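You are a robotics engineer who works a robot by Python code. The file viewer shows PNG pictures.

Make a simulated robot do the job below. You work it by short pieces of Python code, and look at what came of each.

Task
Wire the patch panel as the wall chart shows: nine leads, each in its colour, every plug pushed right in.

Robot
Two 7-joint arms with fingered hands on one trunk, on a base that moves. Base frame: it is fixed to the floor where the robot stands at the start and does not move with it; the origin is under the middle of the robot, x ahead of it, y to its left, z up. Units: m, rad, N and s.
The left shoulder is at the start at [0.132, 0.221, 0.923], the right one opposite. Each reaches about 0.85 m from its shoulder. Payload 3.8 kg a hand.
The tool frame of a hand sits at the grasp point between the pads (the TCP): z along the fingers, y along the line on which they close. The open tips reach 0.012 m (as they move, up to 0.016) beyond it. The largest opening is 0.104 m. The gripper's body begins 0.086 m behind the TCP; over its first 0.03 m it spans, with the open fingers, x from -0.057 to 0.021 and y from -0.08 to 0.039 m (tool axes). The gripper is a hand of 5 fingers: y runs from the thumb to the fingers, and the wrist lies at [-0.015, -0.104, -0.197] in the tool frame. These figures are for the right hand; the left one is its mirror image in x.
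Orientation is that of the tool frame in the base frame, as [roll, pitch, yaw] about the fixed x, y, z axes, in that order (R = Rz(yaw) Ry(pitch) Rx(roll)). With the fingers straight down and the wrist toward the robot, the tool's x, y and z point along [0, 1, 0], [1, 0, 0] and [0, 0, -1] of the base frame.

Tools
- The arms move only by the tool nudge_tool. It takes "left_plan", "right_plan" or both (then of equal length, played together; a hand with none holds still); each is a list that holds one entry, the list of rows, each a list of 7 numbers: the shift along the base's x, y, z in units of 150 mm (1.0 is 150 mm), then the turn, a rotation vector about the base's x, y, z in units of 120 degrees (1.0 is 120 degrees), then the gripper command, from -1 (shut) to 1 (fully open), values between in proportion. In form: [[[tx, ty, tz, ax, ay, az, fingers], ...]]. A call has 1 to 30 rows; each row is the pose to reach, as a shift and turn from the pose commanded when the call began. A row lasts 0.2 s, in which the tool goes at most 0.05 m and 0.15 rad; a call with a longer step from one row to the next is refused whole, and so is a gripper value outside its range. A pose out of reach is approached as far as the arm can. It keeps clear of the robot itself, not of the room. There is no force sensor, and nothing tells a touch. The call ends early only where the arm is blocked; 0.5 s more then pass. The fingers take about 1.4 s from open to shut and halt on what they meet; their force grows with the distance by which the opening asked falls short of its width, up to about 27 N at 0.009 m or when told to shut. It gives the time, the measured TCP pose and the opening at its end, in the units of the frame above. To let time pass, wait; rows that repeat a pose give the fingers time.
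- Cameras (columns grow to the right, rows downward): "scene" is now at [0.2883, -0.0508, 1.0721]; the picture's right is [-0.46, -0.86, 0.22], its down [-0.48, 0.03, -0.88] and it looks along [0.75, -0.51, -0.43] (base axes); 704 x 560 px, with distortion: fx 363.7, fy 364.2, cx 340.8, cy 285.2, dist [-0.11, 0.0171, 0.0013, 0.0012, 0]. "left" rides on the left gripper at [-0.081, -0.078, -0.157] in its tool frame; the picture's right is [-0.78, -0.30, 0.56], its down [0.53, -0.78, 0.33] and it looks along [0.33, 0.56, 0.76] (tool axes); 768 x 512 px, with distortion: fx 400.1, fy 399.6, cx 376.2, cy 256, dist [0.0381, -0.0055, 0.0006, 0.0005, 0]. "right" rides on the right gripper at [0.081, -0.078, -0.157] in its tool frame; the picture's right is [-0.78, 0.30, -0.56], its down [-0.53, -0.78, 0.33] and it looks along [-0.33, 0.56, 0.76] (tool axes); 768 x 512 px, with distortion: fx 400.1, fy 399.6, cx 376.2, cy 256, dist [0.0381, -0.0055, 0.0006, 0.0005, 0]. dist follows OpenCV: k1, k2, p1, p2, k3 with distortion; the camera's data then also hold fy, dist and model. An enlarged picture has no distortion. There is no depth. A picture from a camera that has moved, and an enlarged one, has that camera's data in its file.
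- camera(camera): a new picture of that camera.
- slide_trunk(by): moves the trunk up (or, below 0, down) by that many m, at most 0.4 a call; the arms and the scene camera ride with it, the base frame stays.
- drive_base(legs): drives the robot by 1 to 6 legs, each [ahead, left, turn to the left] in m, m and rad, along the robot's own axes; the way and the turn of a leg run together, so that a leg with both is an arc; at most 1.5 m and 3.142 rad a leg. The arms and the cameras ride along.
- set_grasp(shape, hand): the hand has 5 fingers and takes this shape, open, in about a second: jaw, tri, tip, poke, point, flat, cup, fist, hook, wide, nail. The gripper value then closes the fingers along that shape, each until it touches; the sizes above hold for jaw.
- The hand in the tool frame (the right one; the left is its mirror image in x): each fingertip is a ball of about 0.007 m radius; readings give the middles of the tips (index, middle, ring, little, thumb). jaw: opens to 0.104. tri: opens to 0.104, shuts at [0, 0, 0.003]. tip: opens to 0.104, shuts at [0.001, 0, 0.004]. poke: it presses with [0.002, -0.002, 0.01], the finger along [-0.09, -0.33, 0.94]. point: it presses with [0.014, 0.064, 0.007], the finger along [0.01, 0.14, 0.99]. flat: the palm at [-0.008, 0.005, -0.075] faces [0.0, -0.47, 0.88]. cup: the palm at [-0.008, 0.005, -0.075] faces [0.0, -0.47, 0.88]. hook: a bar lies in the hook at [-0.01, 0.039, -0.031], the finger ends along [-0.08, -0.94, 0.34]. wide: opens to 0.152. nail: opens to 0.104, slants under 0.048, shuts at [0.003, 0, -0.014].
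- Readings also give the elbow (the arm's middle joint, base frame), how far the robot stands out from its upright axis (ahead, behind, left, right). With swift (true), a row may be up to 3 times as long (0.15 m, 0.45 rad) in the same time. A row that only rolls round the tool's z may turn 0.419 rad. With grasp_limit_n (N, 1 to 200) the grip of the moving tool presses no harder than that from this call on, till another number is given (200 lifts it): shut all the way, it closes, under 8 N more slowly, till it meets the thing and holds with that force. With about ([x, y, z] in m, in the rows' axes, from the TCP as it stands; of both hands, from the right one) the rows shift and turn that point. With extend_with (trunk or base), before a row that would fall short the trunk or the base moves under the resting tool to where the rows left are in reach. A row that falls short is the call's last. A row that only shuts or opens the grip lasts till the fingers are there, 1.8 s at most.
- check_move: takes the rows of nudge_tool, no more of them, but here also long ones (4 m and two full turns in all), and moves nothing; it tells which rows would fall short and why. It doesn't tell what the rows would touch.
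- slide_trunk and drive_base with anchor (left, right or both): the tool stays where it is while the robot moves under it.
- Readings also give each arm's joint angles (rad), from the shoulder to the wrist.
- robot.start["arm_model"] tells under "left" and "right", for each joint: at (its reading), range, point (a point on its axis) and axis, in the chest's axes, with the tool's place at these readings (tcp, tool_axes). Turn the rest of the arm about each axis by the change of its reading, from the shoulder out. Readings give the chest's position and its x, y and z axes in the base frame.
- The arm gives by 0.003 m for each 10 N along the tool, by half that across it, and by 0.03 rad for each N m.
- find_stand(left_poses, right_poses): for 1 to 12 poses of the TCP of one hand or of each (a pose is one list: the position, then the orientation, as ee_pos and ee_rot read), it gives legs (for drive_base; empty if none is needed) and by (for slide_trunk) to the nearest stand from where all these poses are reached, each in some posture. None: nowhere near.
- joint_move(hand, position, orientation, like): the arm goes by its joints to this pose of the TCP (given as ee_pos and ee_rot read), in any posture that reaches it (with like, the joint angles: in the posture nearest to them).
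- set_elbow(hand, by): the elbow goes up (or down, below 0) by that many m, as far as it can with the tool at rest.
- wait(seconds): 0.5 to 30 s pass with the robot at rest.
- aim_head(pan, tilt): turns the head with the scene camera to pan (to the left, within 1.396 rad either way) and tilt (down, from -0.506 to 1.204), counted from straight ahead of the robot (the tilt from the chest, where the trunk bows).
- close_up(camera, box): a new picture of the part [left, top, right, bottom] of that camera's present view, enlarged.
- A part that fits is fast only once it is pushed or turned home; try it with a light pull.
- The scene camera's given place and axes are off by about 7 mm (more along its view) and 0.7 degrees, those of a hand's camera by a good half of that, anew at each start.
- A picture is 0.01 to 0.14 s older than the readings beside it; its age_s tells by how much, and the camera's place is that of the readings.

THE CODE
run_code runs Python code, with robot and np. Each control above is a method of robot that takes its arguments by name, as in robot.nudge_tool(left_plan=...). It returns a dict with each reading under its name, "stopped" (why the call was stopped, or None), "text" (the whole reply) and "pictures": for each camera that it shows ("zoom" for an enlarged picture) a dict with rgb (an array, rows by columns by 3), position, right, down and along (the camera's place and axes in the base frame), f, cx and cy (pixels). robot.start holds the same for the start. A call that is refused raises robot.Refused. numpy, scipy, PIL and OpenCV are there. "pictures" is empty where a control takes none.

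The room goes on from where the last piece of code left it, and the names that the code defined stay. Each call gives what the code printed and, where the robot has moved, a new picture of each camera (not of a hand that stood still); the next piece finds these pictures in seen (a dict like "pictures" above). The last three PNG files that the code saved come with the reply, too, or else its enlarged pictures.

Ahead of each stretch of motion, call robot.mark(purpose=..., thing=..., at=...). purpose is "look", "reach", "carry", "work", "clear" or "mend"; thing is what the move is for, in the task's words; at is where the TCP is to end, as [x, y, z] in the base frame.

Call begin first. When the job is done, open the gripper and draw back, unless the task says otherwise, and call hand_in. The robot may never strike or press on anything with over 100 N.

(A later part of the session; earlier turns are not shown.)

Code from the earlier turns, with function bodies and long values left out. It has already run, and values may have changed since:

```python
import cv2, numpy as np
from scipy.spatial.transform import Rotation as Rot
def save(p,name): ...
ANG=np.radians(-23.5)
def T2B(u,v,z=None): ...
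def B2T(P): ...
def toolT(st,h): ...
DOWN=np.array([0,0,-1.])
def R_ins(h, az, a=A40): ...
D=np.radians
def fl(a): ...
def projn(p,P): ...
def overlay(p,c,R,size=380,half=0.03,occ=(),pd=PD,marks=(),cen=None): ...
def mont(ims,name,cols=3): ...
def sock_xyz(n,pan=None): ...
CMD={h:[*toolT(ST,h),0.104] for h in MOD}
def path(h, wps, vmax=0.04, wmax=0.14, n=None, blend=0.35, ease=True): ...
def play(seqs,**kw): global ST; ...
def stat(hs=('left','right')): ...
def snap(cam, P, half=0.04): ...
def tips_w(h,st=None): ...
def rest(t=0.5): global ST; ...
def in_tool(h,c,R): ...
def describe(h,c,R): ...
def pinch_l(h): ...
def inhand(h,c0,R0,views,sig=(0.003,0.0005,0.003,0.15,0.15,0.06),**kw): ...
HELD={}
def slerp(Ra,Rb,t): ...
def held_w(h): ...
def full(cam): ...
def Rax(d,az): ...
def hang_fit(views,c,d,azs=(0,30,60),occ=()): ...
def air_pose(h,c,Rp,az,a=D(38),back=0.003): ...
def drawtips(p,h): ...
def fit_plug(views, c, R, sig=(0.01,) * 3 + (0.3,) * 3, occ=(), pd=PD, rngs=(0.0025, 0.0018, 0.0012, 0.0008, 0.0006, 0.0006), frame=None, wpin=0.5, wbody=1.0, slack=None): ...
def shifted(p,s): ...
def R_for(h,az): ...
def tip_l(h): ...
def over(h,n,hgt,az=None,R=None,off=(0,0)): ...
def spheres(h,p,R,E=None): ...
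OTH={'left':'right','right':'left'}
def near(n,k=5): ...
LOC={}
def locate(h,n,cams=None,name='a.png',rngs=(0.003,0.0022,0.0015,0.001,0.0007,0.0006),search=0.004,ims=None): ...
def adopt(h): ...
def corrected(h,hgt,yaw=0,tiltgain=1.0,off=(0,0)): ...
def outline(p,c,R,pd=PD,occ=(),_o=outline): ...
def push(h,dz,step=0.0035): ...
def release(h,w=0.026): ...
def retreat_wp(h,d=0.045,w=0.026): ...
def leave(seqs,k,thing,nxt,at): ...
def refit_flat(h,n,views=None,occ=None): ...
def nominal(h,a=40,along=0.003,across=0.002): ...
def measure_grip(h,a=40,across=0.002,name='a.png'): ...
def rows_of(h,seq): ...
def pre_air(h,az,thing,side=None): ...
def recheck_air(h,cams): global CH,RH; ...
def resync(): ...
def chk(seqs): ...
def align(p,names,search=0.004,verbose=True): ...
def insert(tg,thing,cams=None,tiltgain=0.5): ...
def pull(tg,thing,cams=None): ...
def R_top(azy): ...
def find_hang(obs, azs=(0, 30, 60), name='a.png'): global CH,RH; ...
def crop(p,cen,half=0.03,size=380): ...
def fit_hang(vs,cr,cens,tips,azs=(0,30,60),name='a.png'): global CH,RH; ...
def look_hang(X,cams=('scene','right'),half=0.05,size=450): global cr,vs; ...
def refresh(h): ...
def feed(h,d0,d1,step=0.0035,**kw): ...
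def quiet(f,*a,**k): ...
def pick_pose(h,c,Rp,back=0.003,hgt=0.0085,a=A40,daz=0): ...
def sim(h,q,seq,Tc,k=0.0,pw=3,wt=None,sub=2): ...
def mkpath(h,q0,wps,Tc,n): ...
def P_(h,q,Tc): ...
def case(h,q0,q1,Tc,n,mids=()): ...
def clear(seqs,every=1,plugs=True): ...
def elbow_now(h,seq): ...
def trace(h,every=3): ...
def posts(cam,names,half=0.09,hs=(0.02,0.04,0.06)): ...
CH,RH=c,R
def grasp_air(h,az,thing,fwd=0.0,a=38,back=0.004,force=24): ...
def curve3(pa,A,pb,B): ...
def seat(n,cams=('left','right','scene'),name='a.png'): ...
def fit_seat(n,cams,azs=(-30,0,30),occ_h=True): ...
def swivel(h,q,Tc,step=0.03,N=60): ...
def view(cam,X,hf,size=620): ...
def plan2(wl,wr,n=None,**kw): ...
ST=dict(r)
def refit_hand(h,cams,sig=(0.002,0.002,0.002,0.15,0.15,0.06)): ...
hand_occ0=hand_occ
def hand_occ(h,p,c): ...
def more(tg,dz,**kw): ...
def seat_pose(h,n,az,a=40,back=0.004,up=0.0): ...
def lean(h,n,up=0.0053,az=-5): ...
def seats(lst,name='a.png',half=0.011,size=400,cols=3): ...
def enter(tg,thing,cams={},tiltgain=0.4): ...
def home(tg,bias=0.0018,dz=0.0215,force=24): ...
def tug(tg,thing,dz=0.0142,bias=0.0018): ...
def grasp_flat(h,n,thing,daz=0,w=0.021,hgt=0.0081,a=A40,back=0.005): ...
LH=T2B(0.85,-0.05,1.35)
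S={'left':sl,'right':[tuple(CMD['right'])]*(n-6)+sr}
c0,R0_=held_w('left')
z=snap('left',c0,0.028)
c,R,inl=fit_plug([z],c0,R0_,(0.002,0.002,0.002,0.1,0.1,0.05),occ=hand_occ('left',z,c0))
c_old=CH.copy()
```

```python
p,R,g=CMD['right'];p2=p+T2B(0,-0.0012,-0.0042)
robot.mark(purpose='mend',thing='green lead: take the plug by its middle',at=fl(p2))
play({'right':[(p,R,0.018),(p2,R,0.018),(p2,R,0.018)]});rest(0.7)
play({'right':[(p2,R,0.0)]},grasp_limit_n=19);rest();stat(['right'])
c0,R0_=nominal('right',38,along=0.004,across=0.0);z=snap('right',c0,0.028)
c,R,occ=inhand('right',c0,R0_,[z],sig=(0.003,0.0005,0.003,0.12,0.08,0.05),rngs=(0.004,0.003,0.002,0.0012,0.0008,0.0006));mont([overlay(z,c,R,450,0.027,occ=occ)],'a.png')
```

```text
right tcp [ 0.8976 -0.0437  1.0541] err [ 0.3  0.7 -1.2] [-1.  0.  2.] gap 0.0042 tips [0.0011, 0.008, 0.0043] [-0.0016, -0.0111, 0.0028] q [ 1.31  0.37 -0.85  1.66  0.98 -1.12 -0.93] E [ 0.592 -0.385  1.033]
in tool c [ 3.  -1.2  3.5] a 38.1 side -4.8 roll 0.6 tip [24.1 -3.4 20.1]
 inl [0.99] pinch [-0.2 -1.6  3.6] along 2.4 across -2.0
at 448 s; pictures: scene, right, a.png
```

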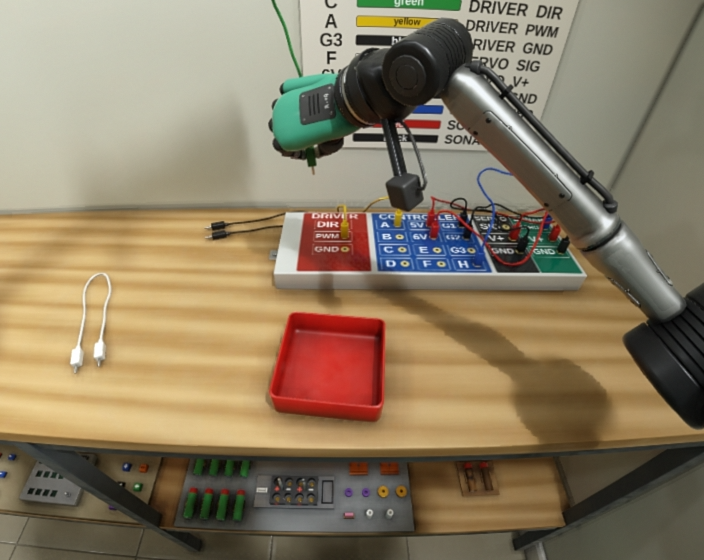

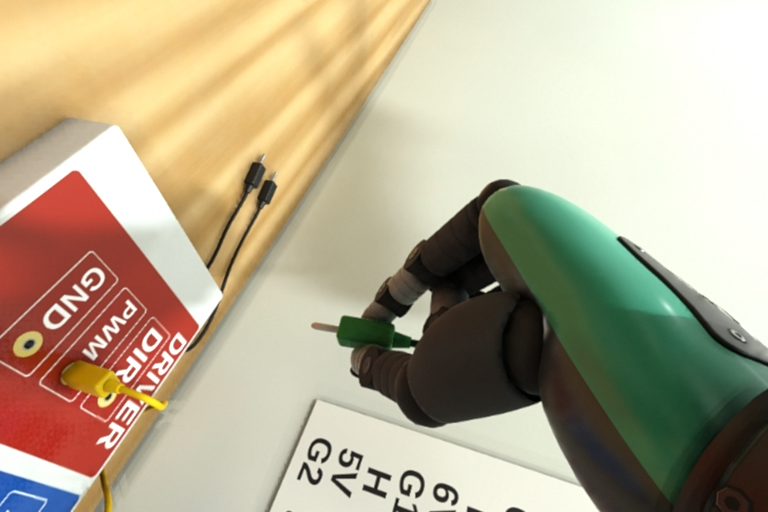

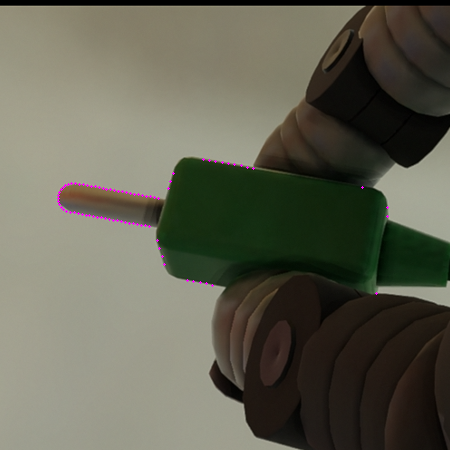

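```python
zR,imR=posts('right',['DIR'],0.06);zS,imS=posts('scene',['DIR'],0.07);save(imR,'b.png');save(imS,'c.png')
```

```text
at 448 s; pictures: b.png, c.png
```

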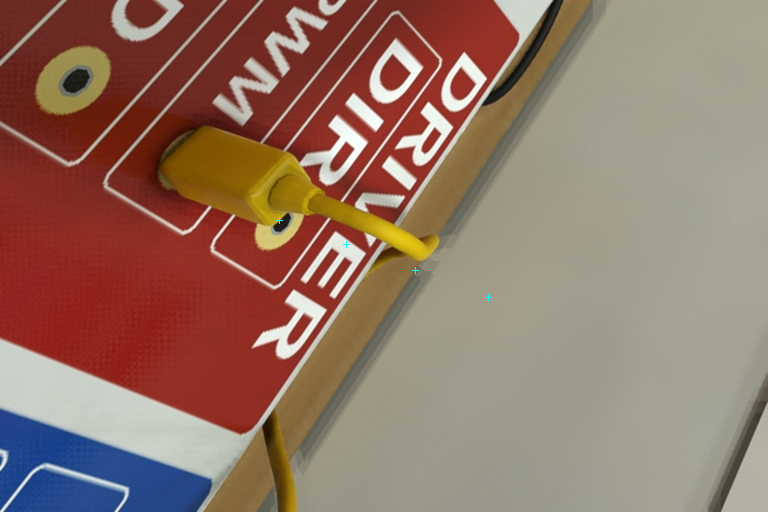

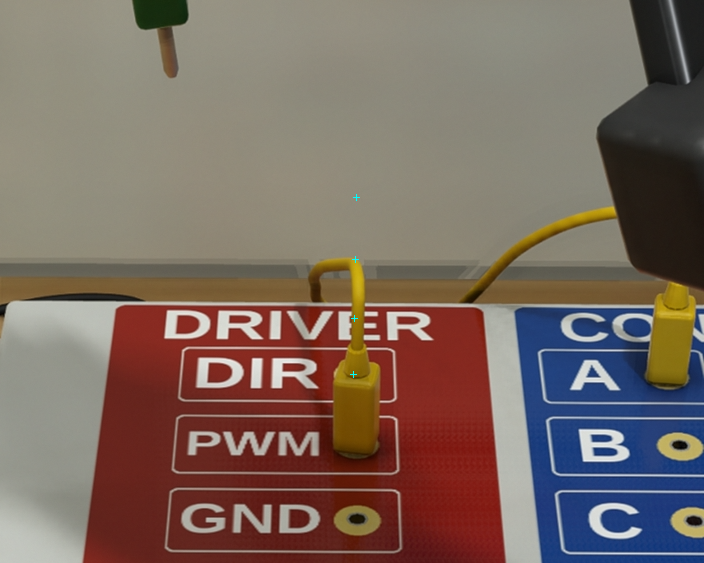

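```python
_=curve3(zR,[(318,203),(360,220),(400,240),(420,252),(430,248),(433,240),(405,250),(378,262)],zS,[(357,348),(358,320),(357,290),(356,270),(350,263),(335,264),(320,268),(314,280),(316,298)])
print(B2T(sock_xyz('DIR')))
```

```text
[ 0.939 -0.093  0.037] 0.0
[ 0.941 -0.093  0.047] 0.0
[ 0.949 -0.093  0.052] 0.0
[ 0.967 -0.091  0.045] 0.0
[ 1.007 -0.082  0.018] 0.4
[ 0.996 -0.082  0.026] 0.5
[ 1.032 -0.081 -0.005] 0.1
[ 1.058 -0.082 -0.027] 1.5
[ 0.9766 -0.0929  0.8849]
at 448 s; pictures: none, as the robot has not moved
```

```python
Rl2=R_ins('left',ANG+D(-15),D(38))
wr=[(T2B(0.915,-0.13,1.02),R_for('right',2),0.0,0.012),over('right','C',0.05,0,off=(0.003,0.004))+(0.015,),over('right','C',0.006,0)+(0.012,)]
wl=[(T2B(0.86,-0.01,1.22),slerp(CMD['left'][1],Rl2,0.3),0.0),(T2B(0.89,0.0,1.09),slerp(CMD['left'][1],Rl2,0.7),0.0),(T2B(0.945,-0.055,1.01),Rl2,0.0,0.025)]
S=plan2(wl,wr);trace('left');trace('right')
if plan2.ok:
    robot.mark(purpose='carry',thing='green lead: C and DRIVER DIR',at=fl(wr[-1][0]));play(S);rest(1.0);stat()
    quiet(locate,'right','C',name='a.png')
```

```text
clear: []
rows 18 span [0.29, 0.25, 0.22, 0.2, 0.18, 0.18, 0.18, 0.17, 0.16] ok True
left [(74, [0.56, 0.29, 1.22]), (73, [0.55, 0.32, 1.17]), (73, [0.55, 0.34, 1.14]), (73, [0.55, 0.33, 1.11]), (72, [0.56, 0.31, 1.09]), (70, [0.58, 0.28, 1.08])] [ 1.47  0.6  -1.15  1.43  1.64 -0.79 -1.5 ]
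right [(52, [0.58, -0.41, 1.02]), (52, [0.56, -0.43, 1.01]), (53, [0.54, -0.45, 1.0]), (55, [0.52, -0.47, 0.99]), (56, [0.5, -0.48, 0.99]), (57, [0.5, -0.48, 0.98])] [ 0.89  0.75 -0.73  1.76  1.17 -0.73 -1.23]
left tcp [ 0.9447 -0.0547  1.01  ] err [-0.2  0.4  0. ] [-0.  1. -1.] gap 0.0109 tips [-0.0017, 0.0103, 0.0034] [-0.0022, -0.0126, 0.0035] q [ 1.48  0.6  -1.18  1.43  1.66 -0.77 -1.51] E [0.578 0.284 1.085]
right tcp [ 0.9049 -0.1846  0.9232] err [-0.1  1.9  0.7] [1. 1. 1.] gap 0.0041 tips [0.0011, 0.008, 0.0043] [-0.0021, -0.0122, 0.0031] q [ 0.87  0.74 -0.71  1.76  1.16 -0.74 -1.24] E [ 0.495 -0.483  0.976]
right C tip-socket mm [0.54 4.35 4.37] tilt deg [ 1.7 -0.6] inl [0.66, 0.45, 0.47] moved [ 0.6  3.  -2.4] slack [[0.1, 0.2], [0.4, -0.3], [-0.1, -0.1]]
at 454 s; pictures: scene, right, left, a.png
```

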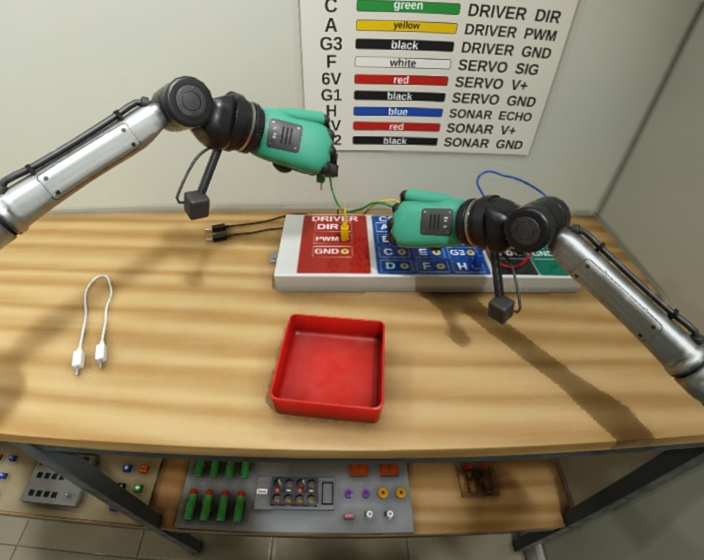

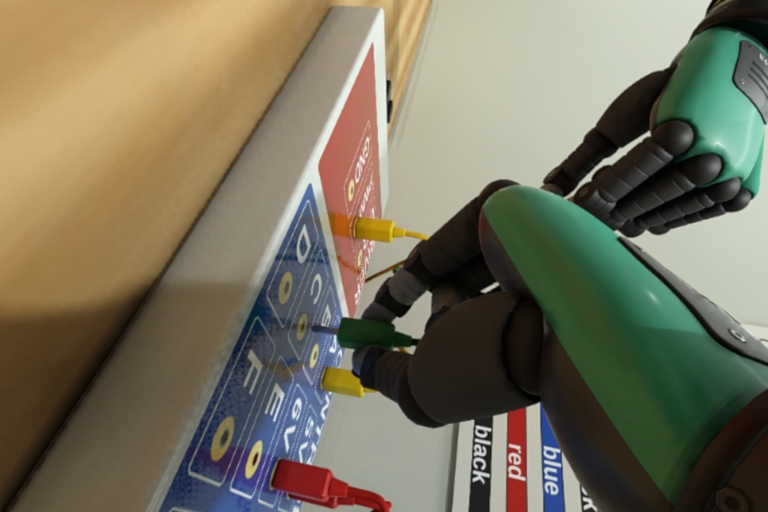

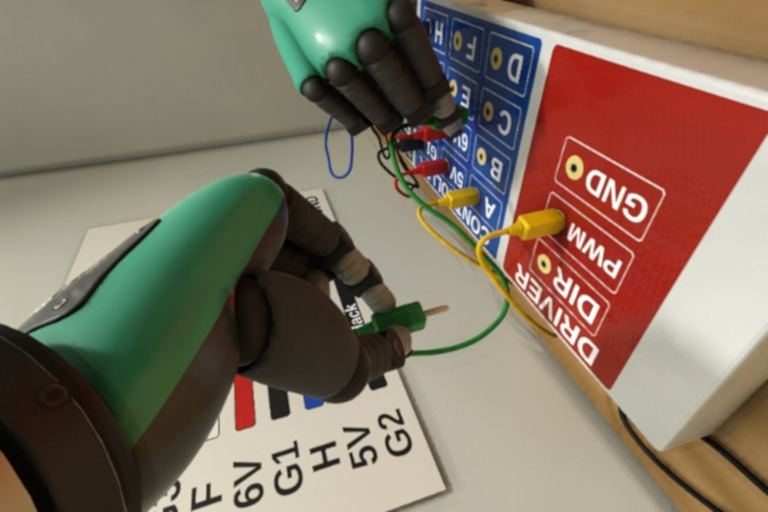

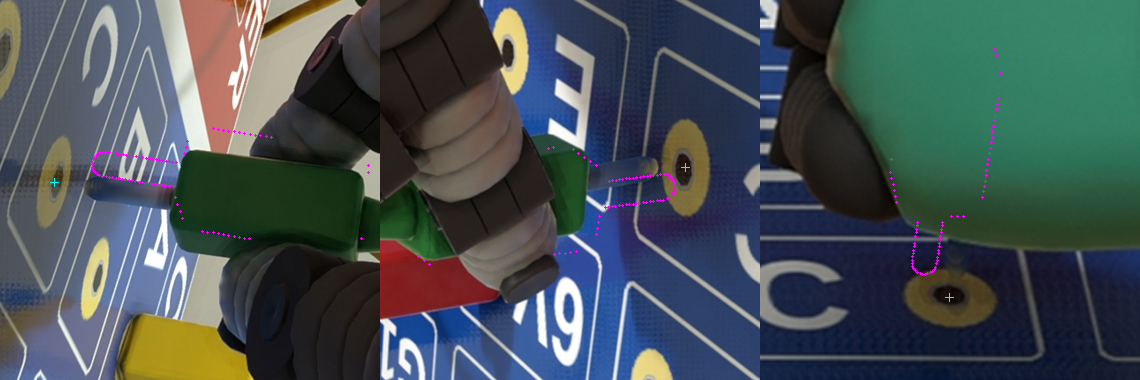

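```python
def locate(h,n,cams=None,name='a.png',rngs=(0.002,0.0015,0.001,0.0007,0.0006),search=0.004,ims=None):
    c,R=held_w(h);X=sock_xyz(n);views=[];cams=cams or (h,OTH[h],'scene');Rt=toolT(ST,h)[1]
    for cam in cams:
        p=full(cam);u=projn(p,np.array([X,c]));H,W=p['rgb'].shape[:2]
        if (c-p['position'])@p['along']<0.05 or u.min()<5 or u[:,0].max()>W-5 or u[:,1].max()>H-5: print(' ',cam,'out of view');continue
        z=snap(cam,(X+c)/2,0.032);q=align(z,near(n),search)
        if q is None:
            if cam!=h: continue
            q=z
        q['occ']=hand_occ(h,q,c);q['raw']=z;views.append(q)
    # own camera first, from several leans; the plug rides with that camera
    q=views[0];J=lambda q,c:np.array([(projn(q,c+e*1e-4)[0]-projn(q,c)[0])/1e-4 for e in np.eye(3)]).T
    d0=np.linalg.pinv(J(q,c))@(projn(q['raw'],c)[0]-projn(q,c)[0]);pc=toolT(ST,h)[0]+Rt@pinch_l(h)+d0;ax=np.cross(Rt[:,1],R[:,2]);cand=[]
    for sd in (0,-8,8,-16,16):
        Q=Rot.from_rotvec(ax*D(sd)).as_matrix()
        c1,R1,inl=fit_plug([q],pc+Q@(c+d0-pc),Q@R,(0.001,0.001,0.001,0.05,0.05,0.03),rngs=(0.0025,0.0015,0.001,0.0007));cand.append((inl[0]-0.002*abs(sd),c1,R1))
        if inl[0]>0.85: break
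    _,c1,R1=max(cand,key=lambda o:o[0]);v=c1-q['position'];v/=np.linalg.norm(v);cand=[]
    for t in ((0,) if len(views)==1 else (0,-0.002,0.002,-0.004,0.004)):
        c2,R2,inl=fit_plug(views,c1+t*v,R1,(0.002,0.002,0.002,0.08,0.08,0.04),rngs=(0.0015,0.001,0.0007,0.0006),slack=[0.0002]*len(views));cand.append((sum(inl)-20*abs(t),c2,R2,inl,dict(fit_plug.shift)))
    _,c2,R2,inl,sh=max(cand,key=lambda o:o[0])
    tip=c2+0.027*R2[:,2];off=B2T(tip-X);tilt=np.degrees(B2T(R2[:,2])[:2])
    print(h,n,'tip-socket mm',np.round(off*1000,2),'tilt deg',np.round(tilt,1),'inl',inl,'moved',np.round(B2T(c2-c)*1000,1));describe(h,c2,R2)
    LOC[h]=(n,c2,R2,views);out=[]
    for i,q in enumerate(views):
        q=shifted(q,sh.get(i,(0,0)));out.append(overlay(q,c2,R2,380,0.027,occ=q['occ'],marks=[X],cen=(X+c2-0.008*R2[:,2])/2))
    if ims is None: mont(out,name)
    else: ims+=out
    return off,tilt
locate('right','C')
```

```text
right [('C', [-0.0, 0.5], 0.67), ('B', [-0.1, 0.6], 0.74), ('D', [-0.0, 0.5], 0.73)]
  left [('C', [-1.3, -0.6], 0.72), ('E', [-1.4, -0.6], 0.59)]
  scene [('C', [0.4, -0.1], 0.82), ('D', [0.4, -0.0], 0.78), ('E', [0.4, -0.1], 0.66), ('F', [0.4, -0.1], 0.85)]
right C tip-socket mm [-0.77 -0.23  4.74] tilt deg [-0.5 -3. ] inl [0.94, 0.94, 0.63] moved [ 0.4 -0.5 -2. ]
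in tool c [ 4.3 -1.8  5. ] a 37.6 side -7.8 roll 3.3 tip [25.5 -5.5 21.3]
at 454 s; pictures: a.png
```

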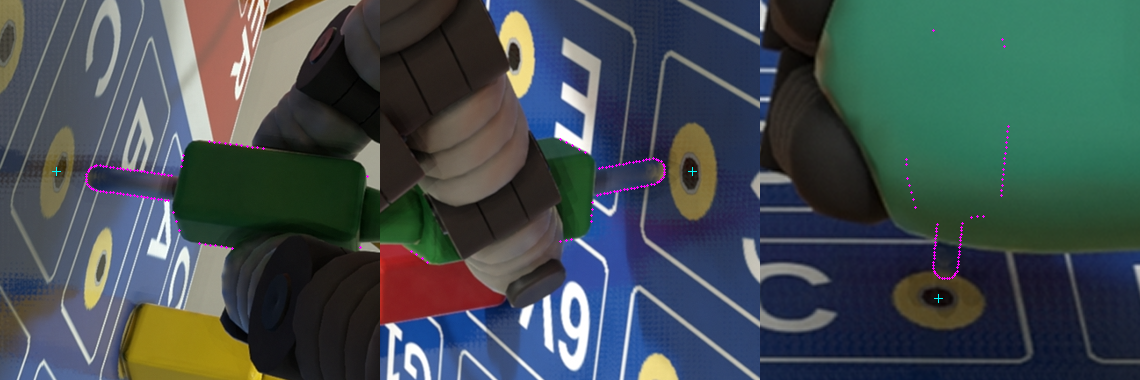

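```python
TG={'right':'C'}
if quiet(enter,TG,'green lead: C',tiltgain=0.6): home(TG)
```

```text
right C tip-socket mm [-0.01  0.39 -4.07] tilt deg [-0.2 -0.8] inl [0.94, 0.88, 0.59] moved [-1.1  0.2  1.5]
ENTERED
right tcp [ 0.9063 -0.187   0.9006] err [0.9 1.9 9.9] [  0. -14. -10.] gap 0.0026 tips [0.0014, 0.009, 0.0052] [-0.0033, -0.0107, 0.0019] q [ 0.81  0.74 -0.71  1.74  1.18 -0.64 -1.29] E [ 0.482 -0.481  0.969]
at 456 s; pictures: scene, right, a.png, b.png
```

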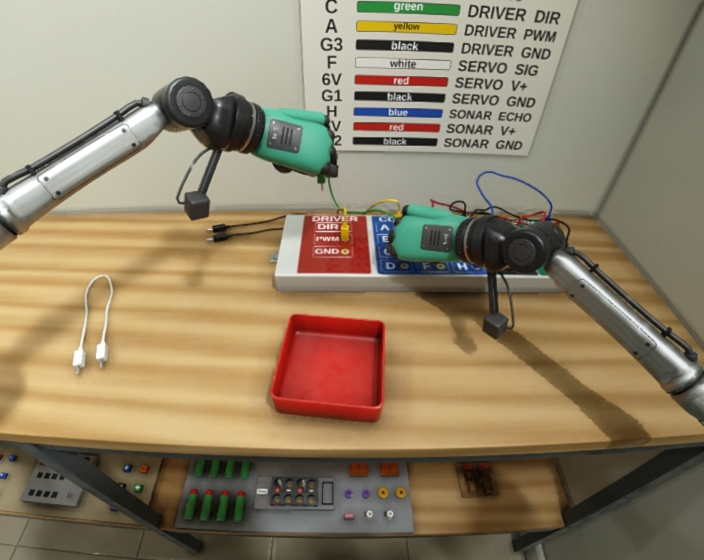

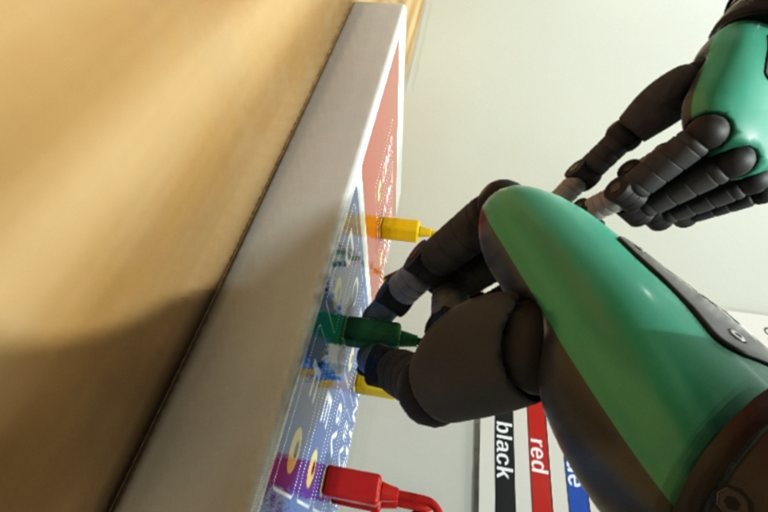

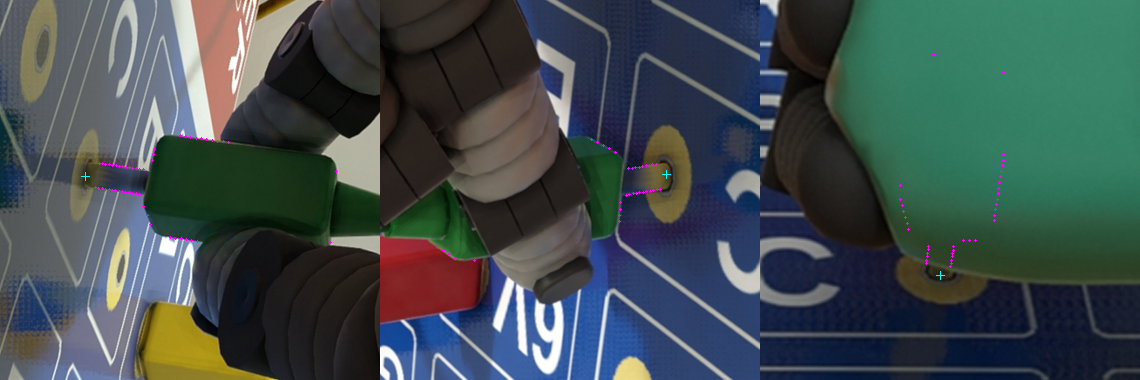

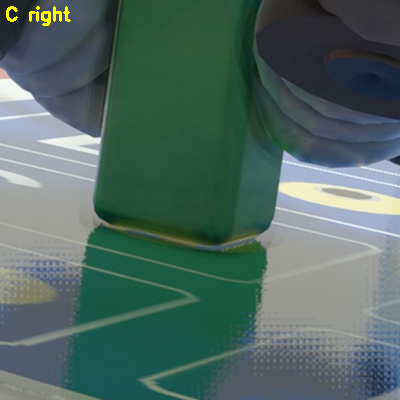

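```python
tug(TG,'green lead: light pull at C',dz=0.0138)
R2=R_ins('right',ANG+D(15),D(40))
s=path('right',[retreat_wp('right',0.04),(T2B(0.865,-0.22,1.02),R2,0.03,0.025)])
if clear({'right':s}) and chk({'right':s}):
    robot.mark(purpose='clear',thing='green lead at C',at=fl(s[-1][0]));play({'right':release('right')+s});rest();stat()
    X=held_w('left')[0];vs=[snap(c,X,0.035) for c in ('left','right')];cr=[crop(v,X,0.033,500) for v in vs];save(np.hstack([c['rgb'] for c in cr]),'b.png')
    seats([('left','C'),('right','C'),('scene','C')],'c.png')
```

```text
right tcp [ 0.9052 -0.1869  0.9031] err [-0.6  1.3 -1.4] [-3.  7. -6.] gap 0.0025 tips [0.0005, 0.0092, 0.0039] [-0.0009, -0.0111, 0.0033] q [ 0.83  0.73 -0.71  1.74  1.18 -0.68 -1.27] E [ 0.484 -0.481  0.968]
clear: [('r:panel', 0.024, 0, 'th1'), ('r:p:C', 0.014, 0, 'idx1')]
left tcp [ 0.9456 -0.0546  1.0109] err [0.7 0.2 0.9] [-1.  2. -1.] gap 0.0122 tips [-0.001, 0.0108, 0.0032] [-0.0013, -0.0124, 0.0027] q [ 1.48  0.6  -1.18  1.43  1.66 -0.77 -1.51] E [0.578 0.284 1.085]
right tcp [ 0.8647 -0.2198  1.0206] err [-0.2  0.3  0.6] [-1. -1. -2.] gap 0.0298 tips [0.0003, 0.0219, 0.0035] [-0.0003, -0.0228, 0.0027] q [ 1.02  0.86 -0.6   1.8   1.59 -1.07 -1.51] E [ 0.496 -0.511  1.023]
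at 461 s; pictures: scene, right, a.png, b.png, c.png
```

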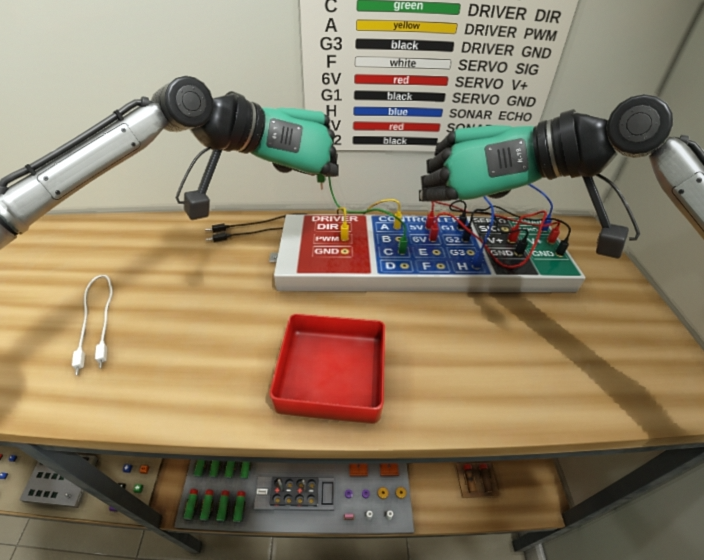

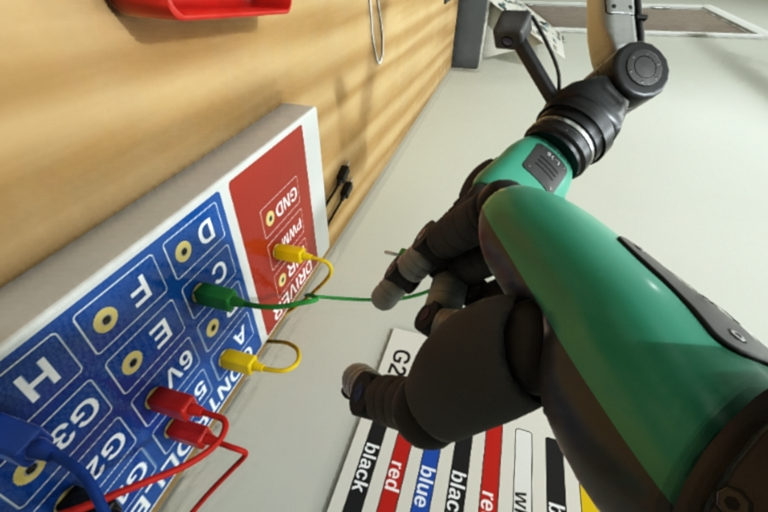

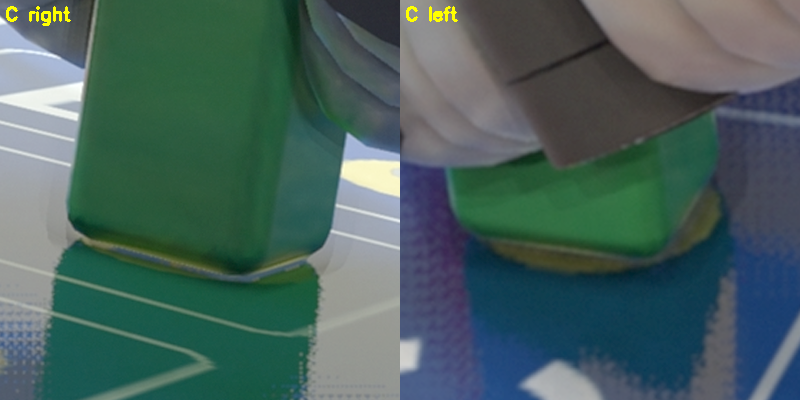

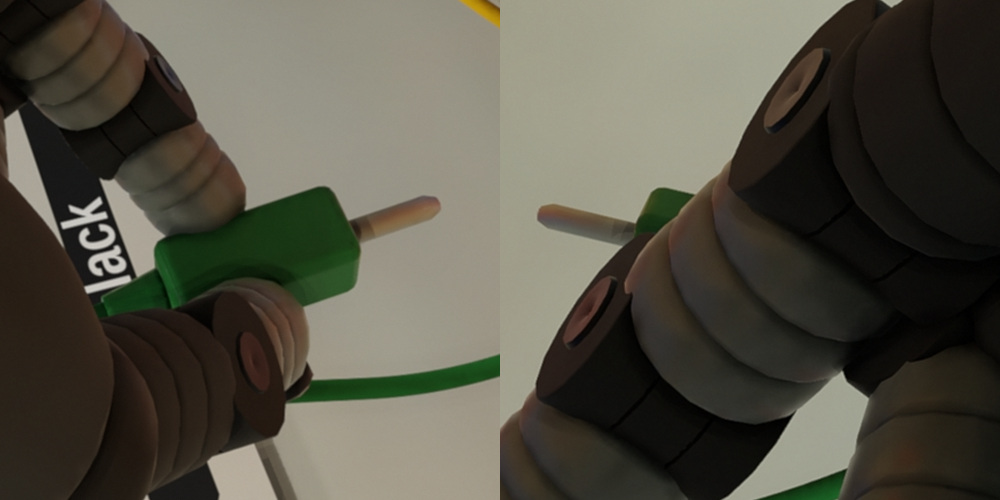

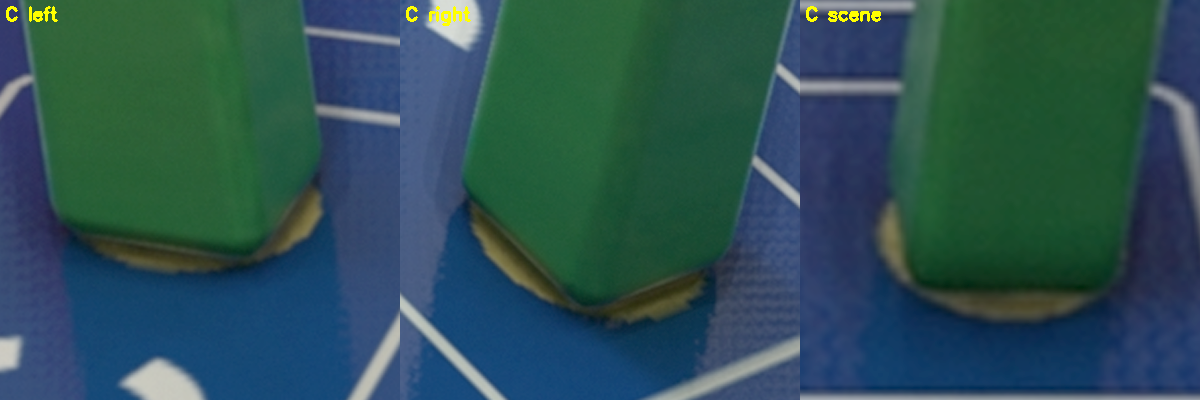

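```python
vs[0]['occ']=hand_occ('left',vs[0],X);vs[1]['occ']=hand_occ('left',vs[1],X)+hand_occ0('right',vs[1],tips_w('right')[0]+CMD['right'][1]@[0,-0.02,0])+[(tips_w('right')[0],tips_w('right')[0],0.0085)]
fit_hang(vs,cr,[(258,255),(232,252)],[(440,203),(38,212)],azs=(-30,-15,0),name='b.png')
describe('left',CH,RH);HELD['left']=in_tool('left',CH,RH)
zL,imL=posts('left',['DIR'],0.075);zS,imS=posts('scene',['DIR'],0.08);save(imL,'a.png');save(imS,'c.png')
```

```text
tri [ 0.9492 -0.0559  1.003 ] [0.7 0.7 0.8 0.8]
hang [ 0.9507 -0.0558  1.0033] axis [-0.0685 -0.0297 -0.9972] face az [(-15, 1.77), (-15, 1.77), (-15, 1.77)] [0.93, 0.84]
in tool c [-2.8 -0.2  8.8] a 34.7 side 2.5 roll -0.3 tip [-25.    1.   24.2]
at 461 s; pictures: b.png, a.png, c.png
```

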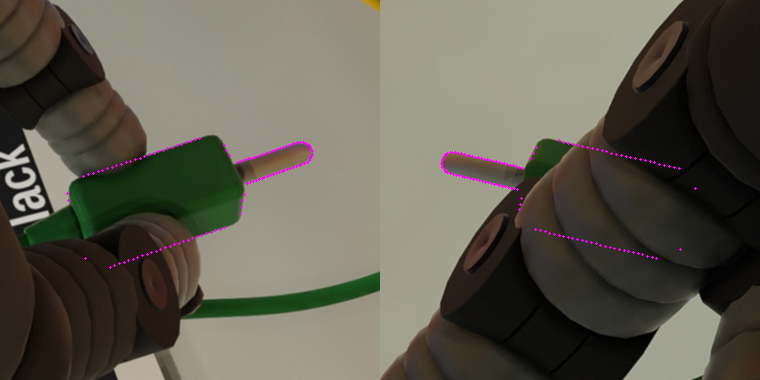

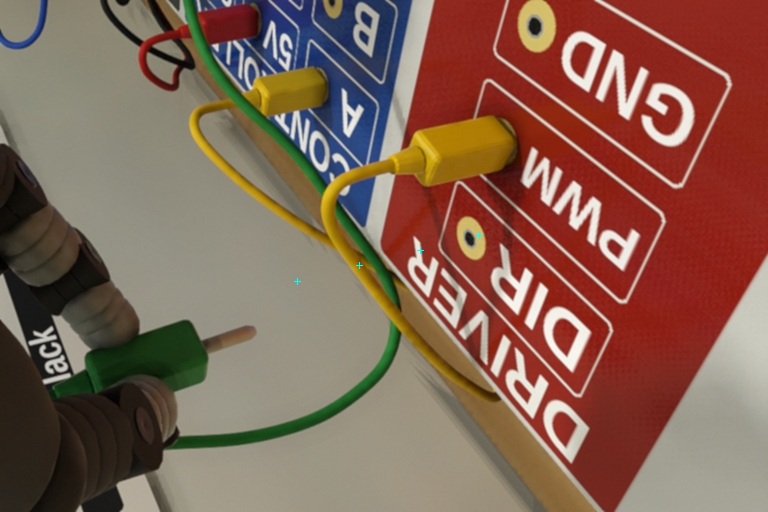

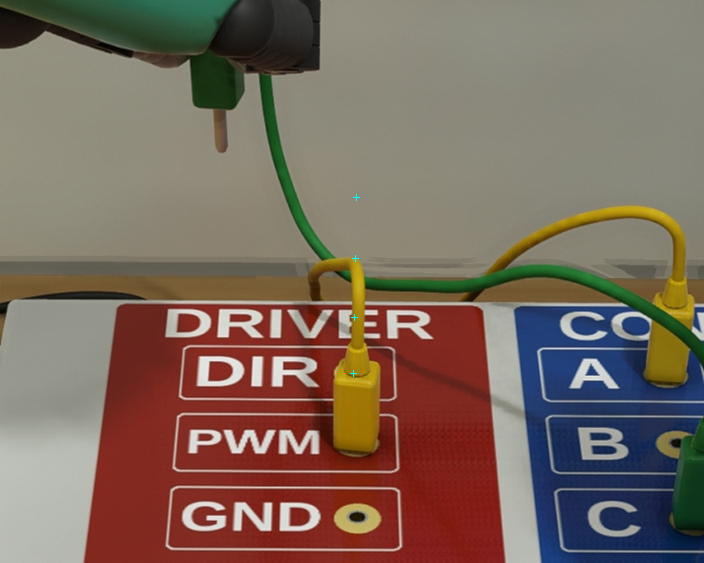

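```python
wl=[over('left','DIR',0.06,-6,off=(0.0,-0.024))+(0.02,),over('left','DIR',0.01,-2,off=(0.002,-0.027))+(0.014,),over('left','DIR',0.006,-2)+(0.009,)]
s=path('left',wl,blend=0.2);ok=clear({'left':s});print(len(s),clear({'left':s+[(s[-1][0]+DOWN*0.023,s[-1][1],0)]}));trace('left')
if ok and chk({'left':s}):
    robot.mark(purpose='carry',thing='green lead: DRIVER DIR',at=fl(s[-1][0]));play({'left':s});rest(0.8);stat(['left']);quiet(locate,'left','DIR')
```

```text
clear: [('l:p:PWM', 0.009, 9, 'th1')]
clear: [('l:panel', 0.016, 12, 'idx1'), ('l:tray', 0.019, 12, 'cam'), ('l:p:PWM', 0.009, 9, 'th1')]
12 True
left [(72, [0.58, 0.28, 1.08]), (75, [0.59, 0.24, 1.08]), (75, [0.6, 0.23, 1.06]), (75, [0.59, 0.23, 1.05]), (75, [0.58, 0.24, 1.04])] [ 1.37  0.44 -1.34  1.34  1.06 -0.5  -1.  ]
left tcp [ 0.9704 -0.0937  0.9257] err [-0.7 -0.2  0.5] [ 3.  7. -5.] gap 0.0094 tips [-0.0012, 0.0115, 0.0043] [-0.0001, -0.01, 0.0037] q [ 1.44  0.47 -1.38  1.38  1.09 -0.53 -0.96] E [0.591 0.245 1.059]
left DIR tip-socket mm [2.22 3.65 5.63] tilt deg [2.7 8.5] inl [0.92, 0.85, 0.61] moved [ 1.6  0.2 -1.1]
at 464 s; pictures: scene, left, a.png
```

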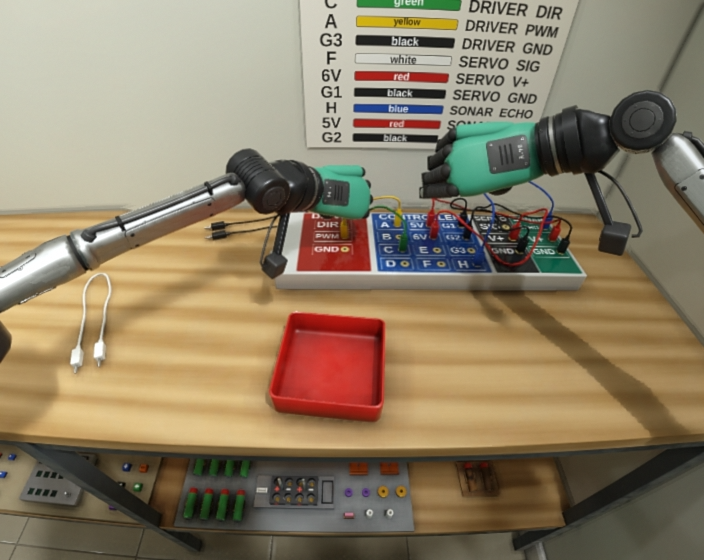

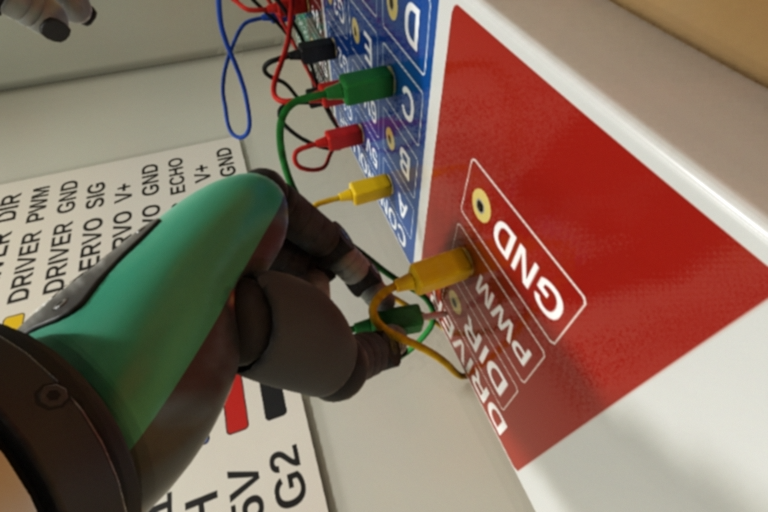

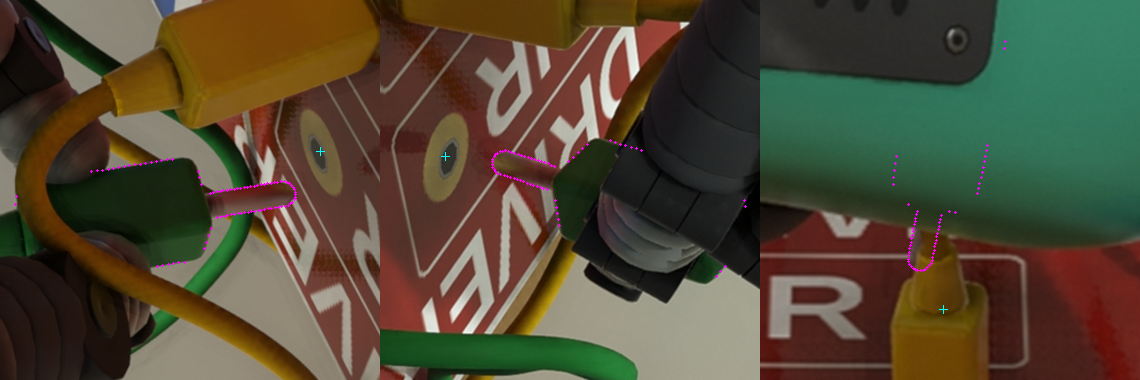

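```python
CM={'left':('left','right')}
quiet(locate,'left','DIR',cams=CM['left'])
adopt('left');w=corrected('left',0.0025,tiltgain=0.65);s=path('left',[w],n=3)
if clear({'left':s+[(w[0]+DOWN*0.02,w[1],0.0)]}):
    robot.mark(purpose='work',thing='green lead: DRIVER DIR',at=fl(w[0]));play({'left':s});rest();stat(['left']);quiet(locate,'left','DIR',cams=CM['left'])
```

```text
left DIR tip-socket mm [2.11 3.63 5.57] tilt deg [2.7 8.5] inl [0.92, 0.83] moved [ 1.5  0.1 -1.2]
clear: [('l:panel', 0.016, 3, 'th1'), ('l:tray', 0.016, 3, 'cam'), ('l:p:PWM', 0.01, 3, 'idx1')]
left tcp [ 0.97   -0.0929  0.9228] err [0.4 0.5 0.2] [0. 3. 3.] gap 0.0094 tips [-0.0012, 0.0115, 0.0043] [-0.0001, -0.01, 0.0037] q [ 1.41  0.48 -1.35  1.37  1.17 -0.47 -0.99] E [0.588 0.252 1.05 ]
left DIR tip-socket mm [0.62 0.33 1.38] tilt deg [0.8 3.4] inl [0.78, 0.62] moved [-0.  -0.9 -0.8]
at 466 s; pictures: scene, left, a.png
```

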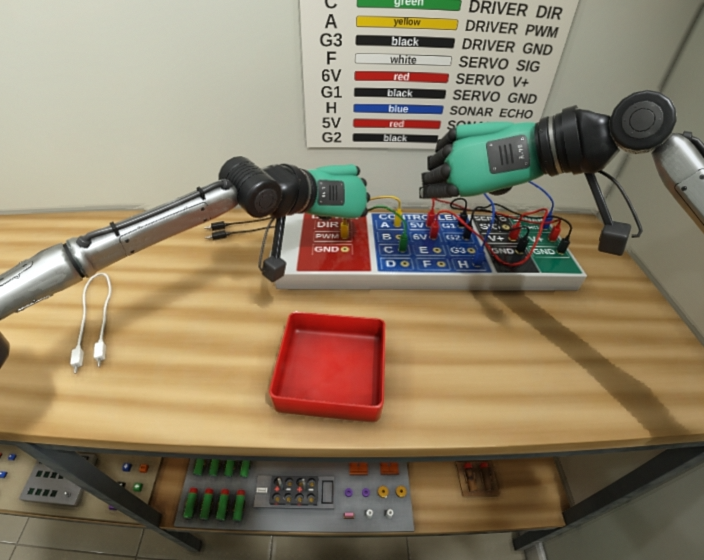

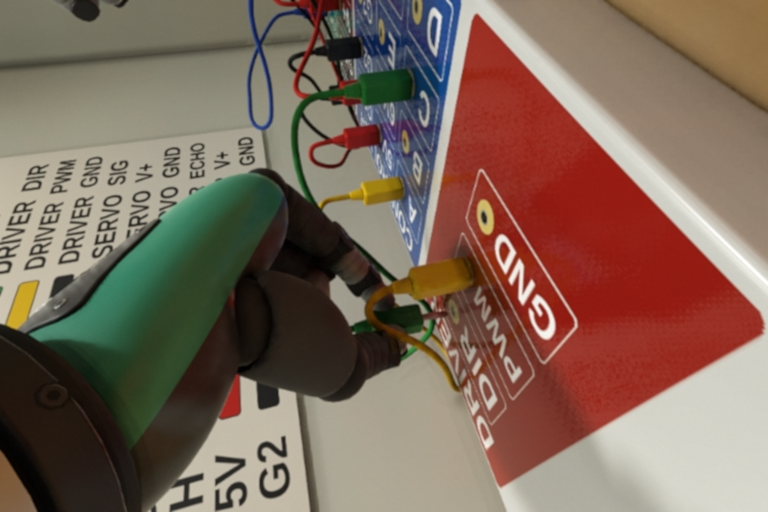

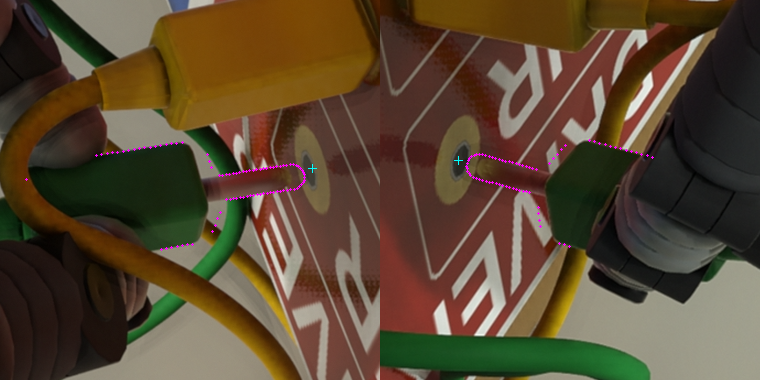

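```python
n_,c_,R_,v_=LOC['left'];LOC['left']=(n_,c_-0.0013*R_[:,2],R_,v_)
TG={'left':'DIR'}
if quiet(enter,TG,'green lead: DRIVER DIR',CM,tiltgain=0.5): home(TG)
```

```text
left DIR tip-socket mm [ 0.15  0.09 -3.42] tilt deg [2.2 2.1] inl [0.72, 0.82] moved [ 1.3  0.3 -1.2]
ENTERED
left tcp [ 0.968  -0.0917  0.9062] err [-2.8 -0.4 13.2] [-14.  -4.  -3.] gap 0.0077 tips [-0.0012, 0.0115, 0.0043] [0.0047, -0.0077, 0.0029] q [ 1.38  0.48 -1.37  1.34  1.23 -0.38 -1.05] E [0.582 0.25  1.046]
at 469 s; pictures: scene, left, a.png, b.png
```

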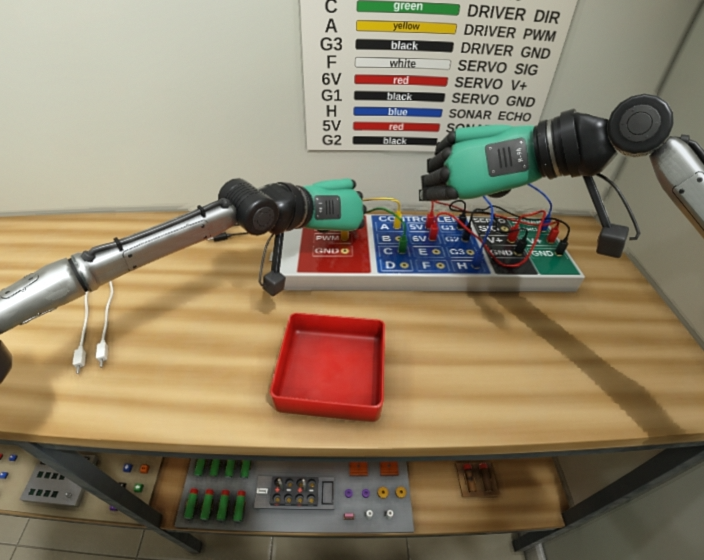

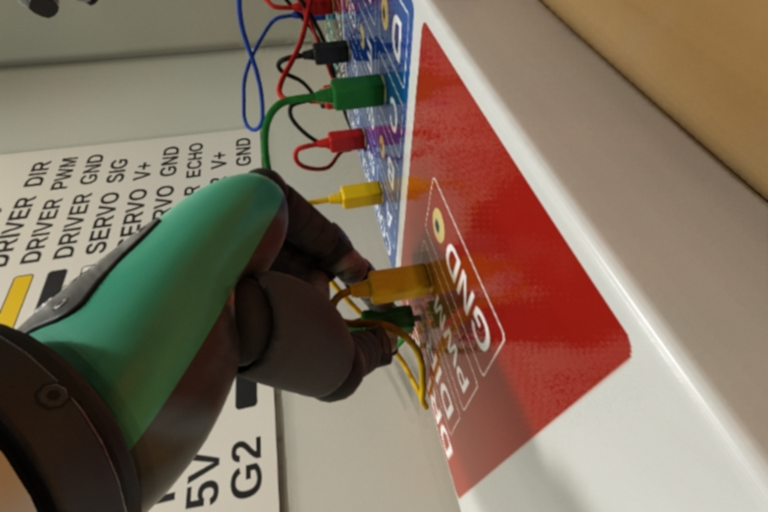

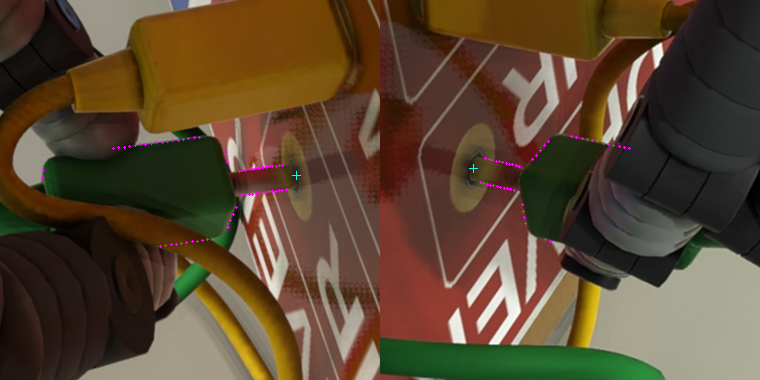

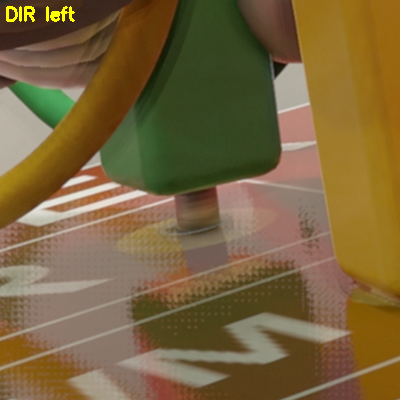

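```python
def lean2(h,n,cams,up=0.004,az=0):
    X=sock_xyz(n);c0=X+[0,0,0.0133+up];V=[]
    for cam in cams:
        z=snap(cam,c0,0.03);q=align(z,near(n),0.004,verbose=False) or z;q['occ']=hand_occ(h,q,c0);V.append(q)
    out=[]
    for du,dv in ((0,0),(0,0.1),(0,-0.1),(0.1,0),(-0.1,0)):
        d=-T2B(du,dv,1);d/=np.linalg.norm(d);c=X-d*(0.0133+up)
        cc,R,inl=fit_plug(V,c,Rax(d,ANG+D(az)),(0.001,0.001,0.0015,0.1,0.1,0.15),rngs=(0.0015,0.001,0.0008,0.0006),wpin=0.7,slack=[0.0002]*len(V));out.append((sum(inl),cc,R,inl))
    _,cc,R,inl=max(out,key=lambda o:o[0]);d=R[:,2];m=cc+d*((X-cc)[2]/d[2])
    print(inl,'top leans deg',np.round(-np.degrees(B2T(d)[:2]),1),'mouth',np.round(B2T(m-X)*1000,1),'short by %.1f'%((cc-X)[2]*1000-13.3),'tips',[np.round(B2T(t-X)*1000,1) for t in (tips_w(h)[0],tips_w(h)[-1])])
    mont([overlay(q,cc,R,500,0.028,occ=q['occ'],marks=[X,X+[0,0,0.02],X+[0,0,0.04]],cen=c0) for q in V],'a.png')
lean2('left','DIR',('left','right'))
```

```text
[0.79, 0.69] top leans deg [-1.4 -2.8] mouth [0.4 0.  0. ] short by 4.0 tips [array([ -6.3, -10.7,  18.9]), array([-3.2,  8.9, 22.7])]
at 469 s; pictures: a.png
```

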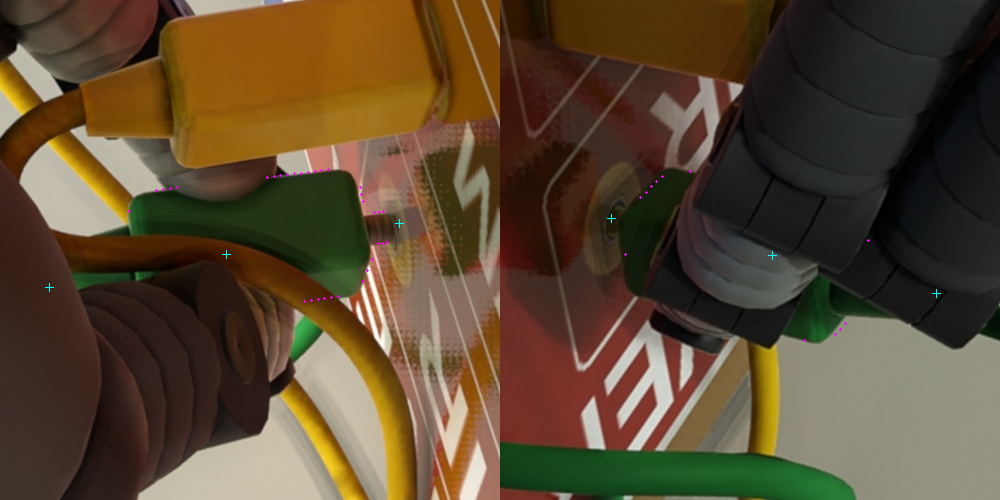

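```python
p,R,g=CMD['left']
play({'left':[(p+T2B(0.001,0.001,-0.001),R,g),(p+T2B(0.002,0.0018,-0.0035),R,g)]});stat(['left']);lean2('left','DIR',('left','right'),up=0.001);seats([('left','DIR')],'b.png',half=0.016)
```

```text
left tcp [ 0.9683 -0.0906  0.9013] err [-4.5 -0.4 11.8] [-14.   0.  -2.] gap 0.0077 tips [-0.0012, 0.0115, 0.0043] [0.0045, -0.0084, 0.001] q [ 1.37  0.48 -1.37  1.34  1.25 -0.38 -1.07] E [0.584 0.252 1.046]
[0.76, 0.75] top leans deg [ 0.6 -8.4] mouth [-1.1  1.5  0. ] short by 1.1 tips [array([-5.9, -9.5, 14. ]), array([-4.5, 10.9, 18.6])]
at 470 s; pictures: scene, left, a.png, b.png
```

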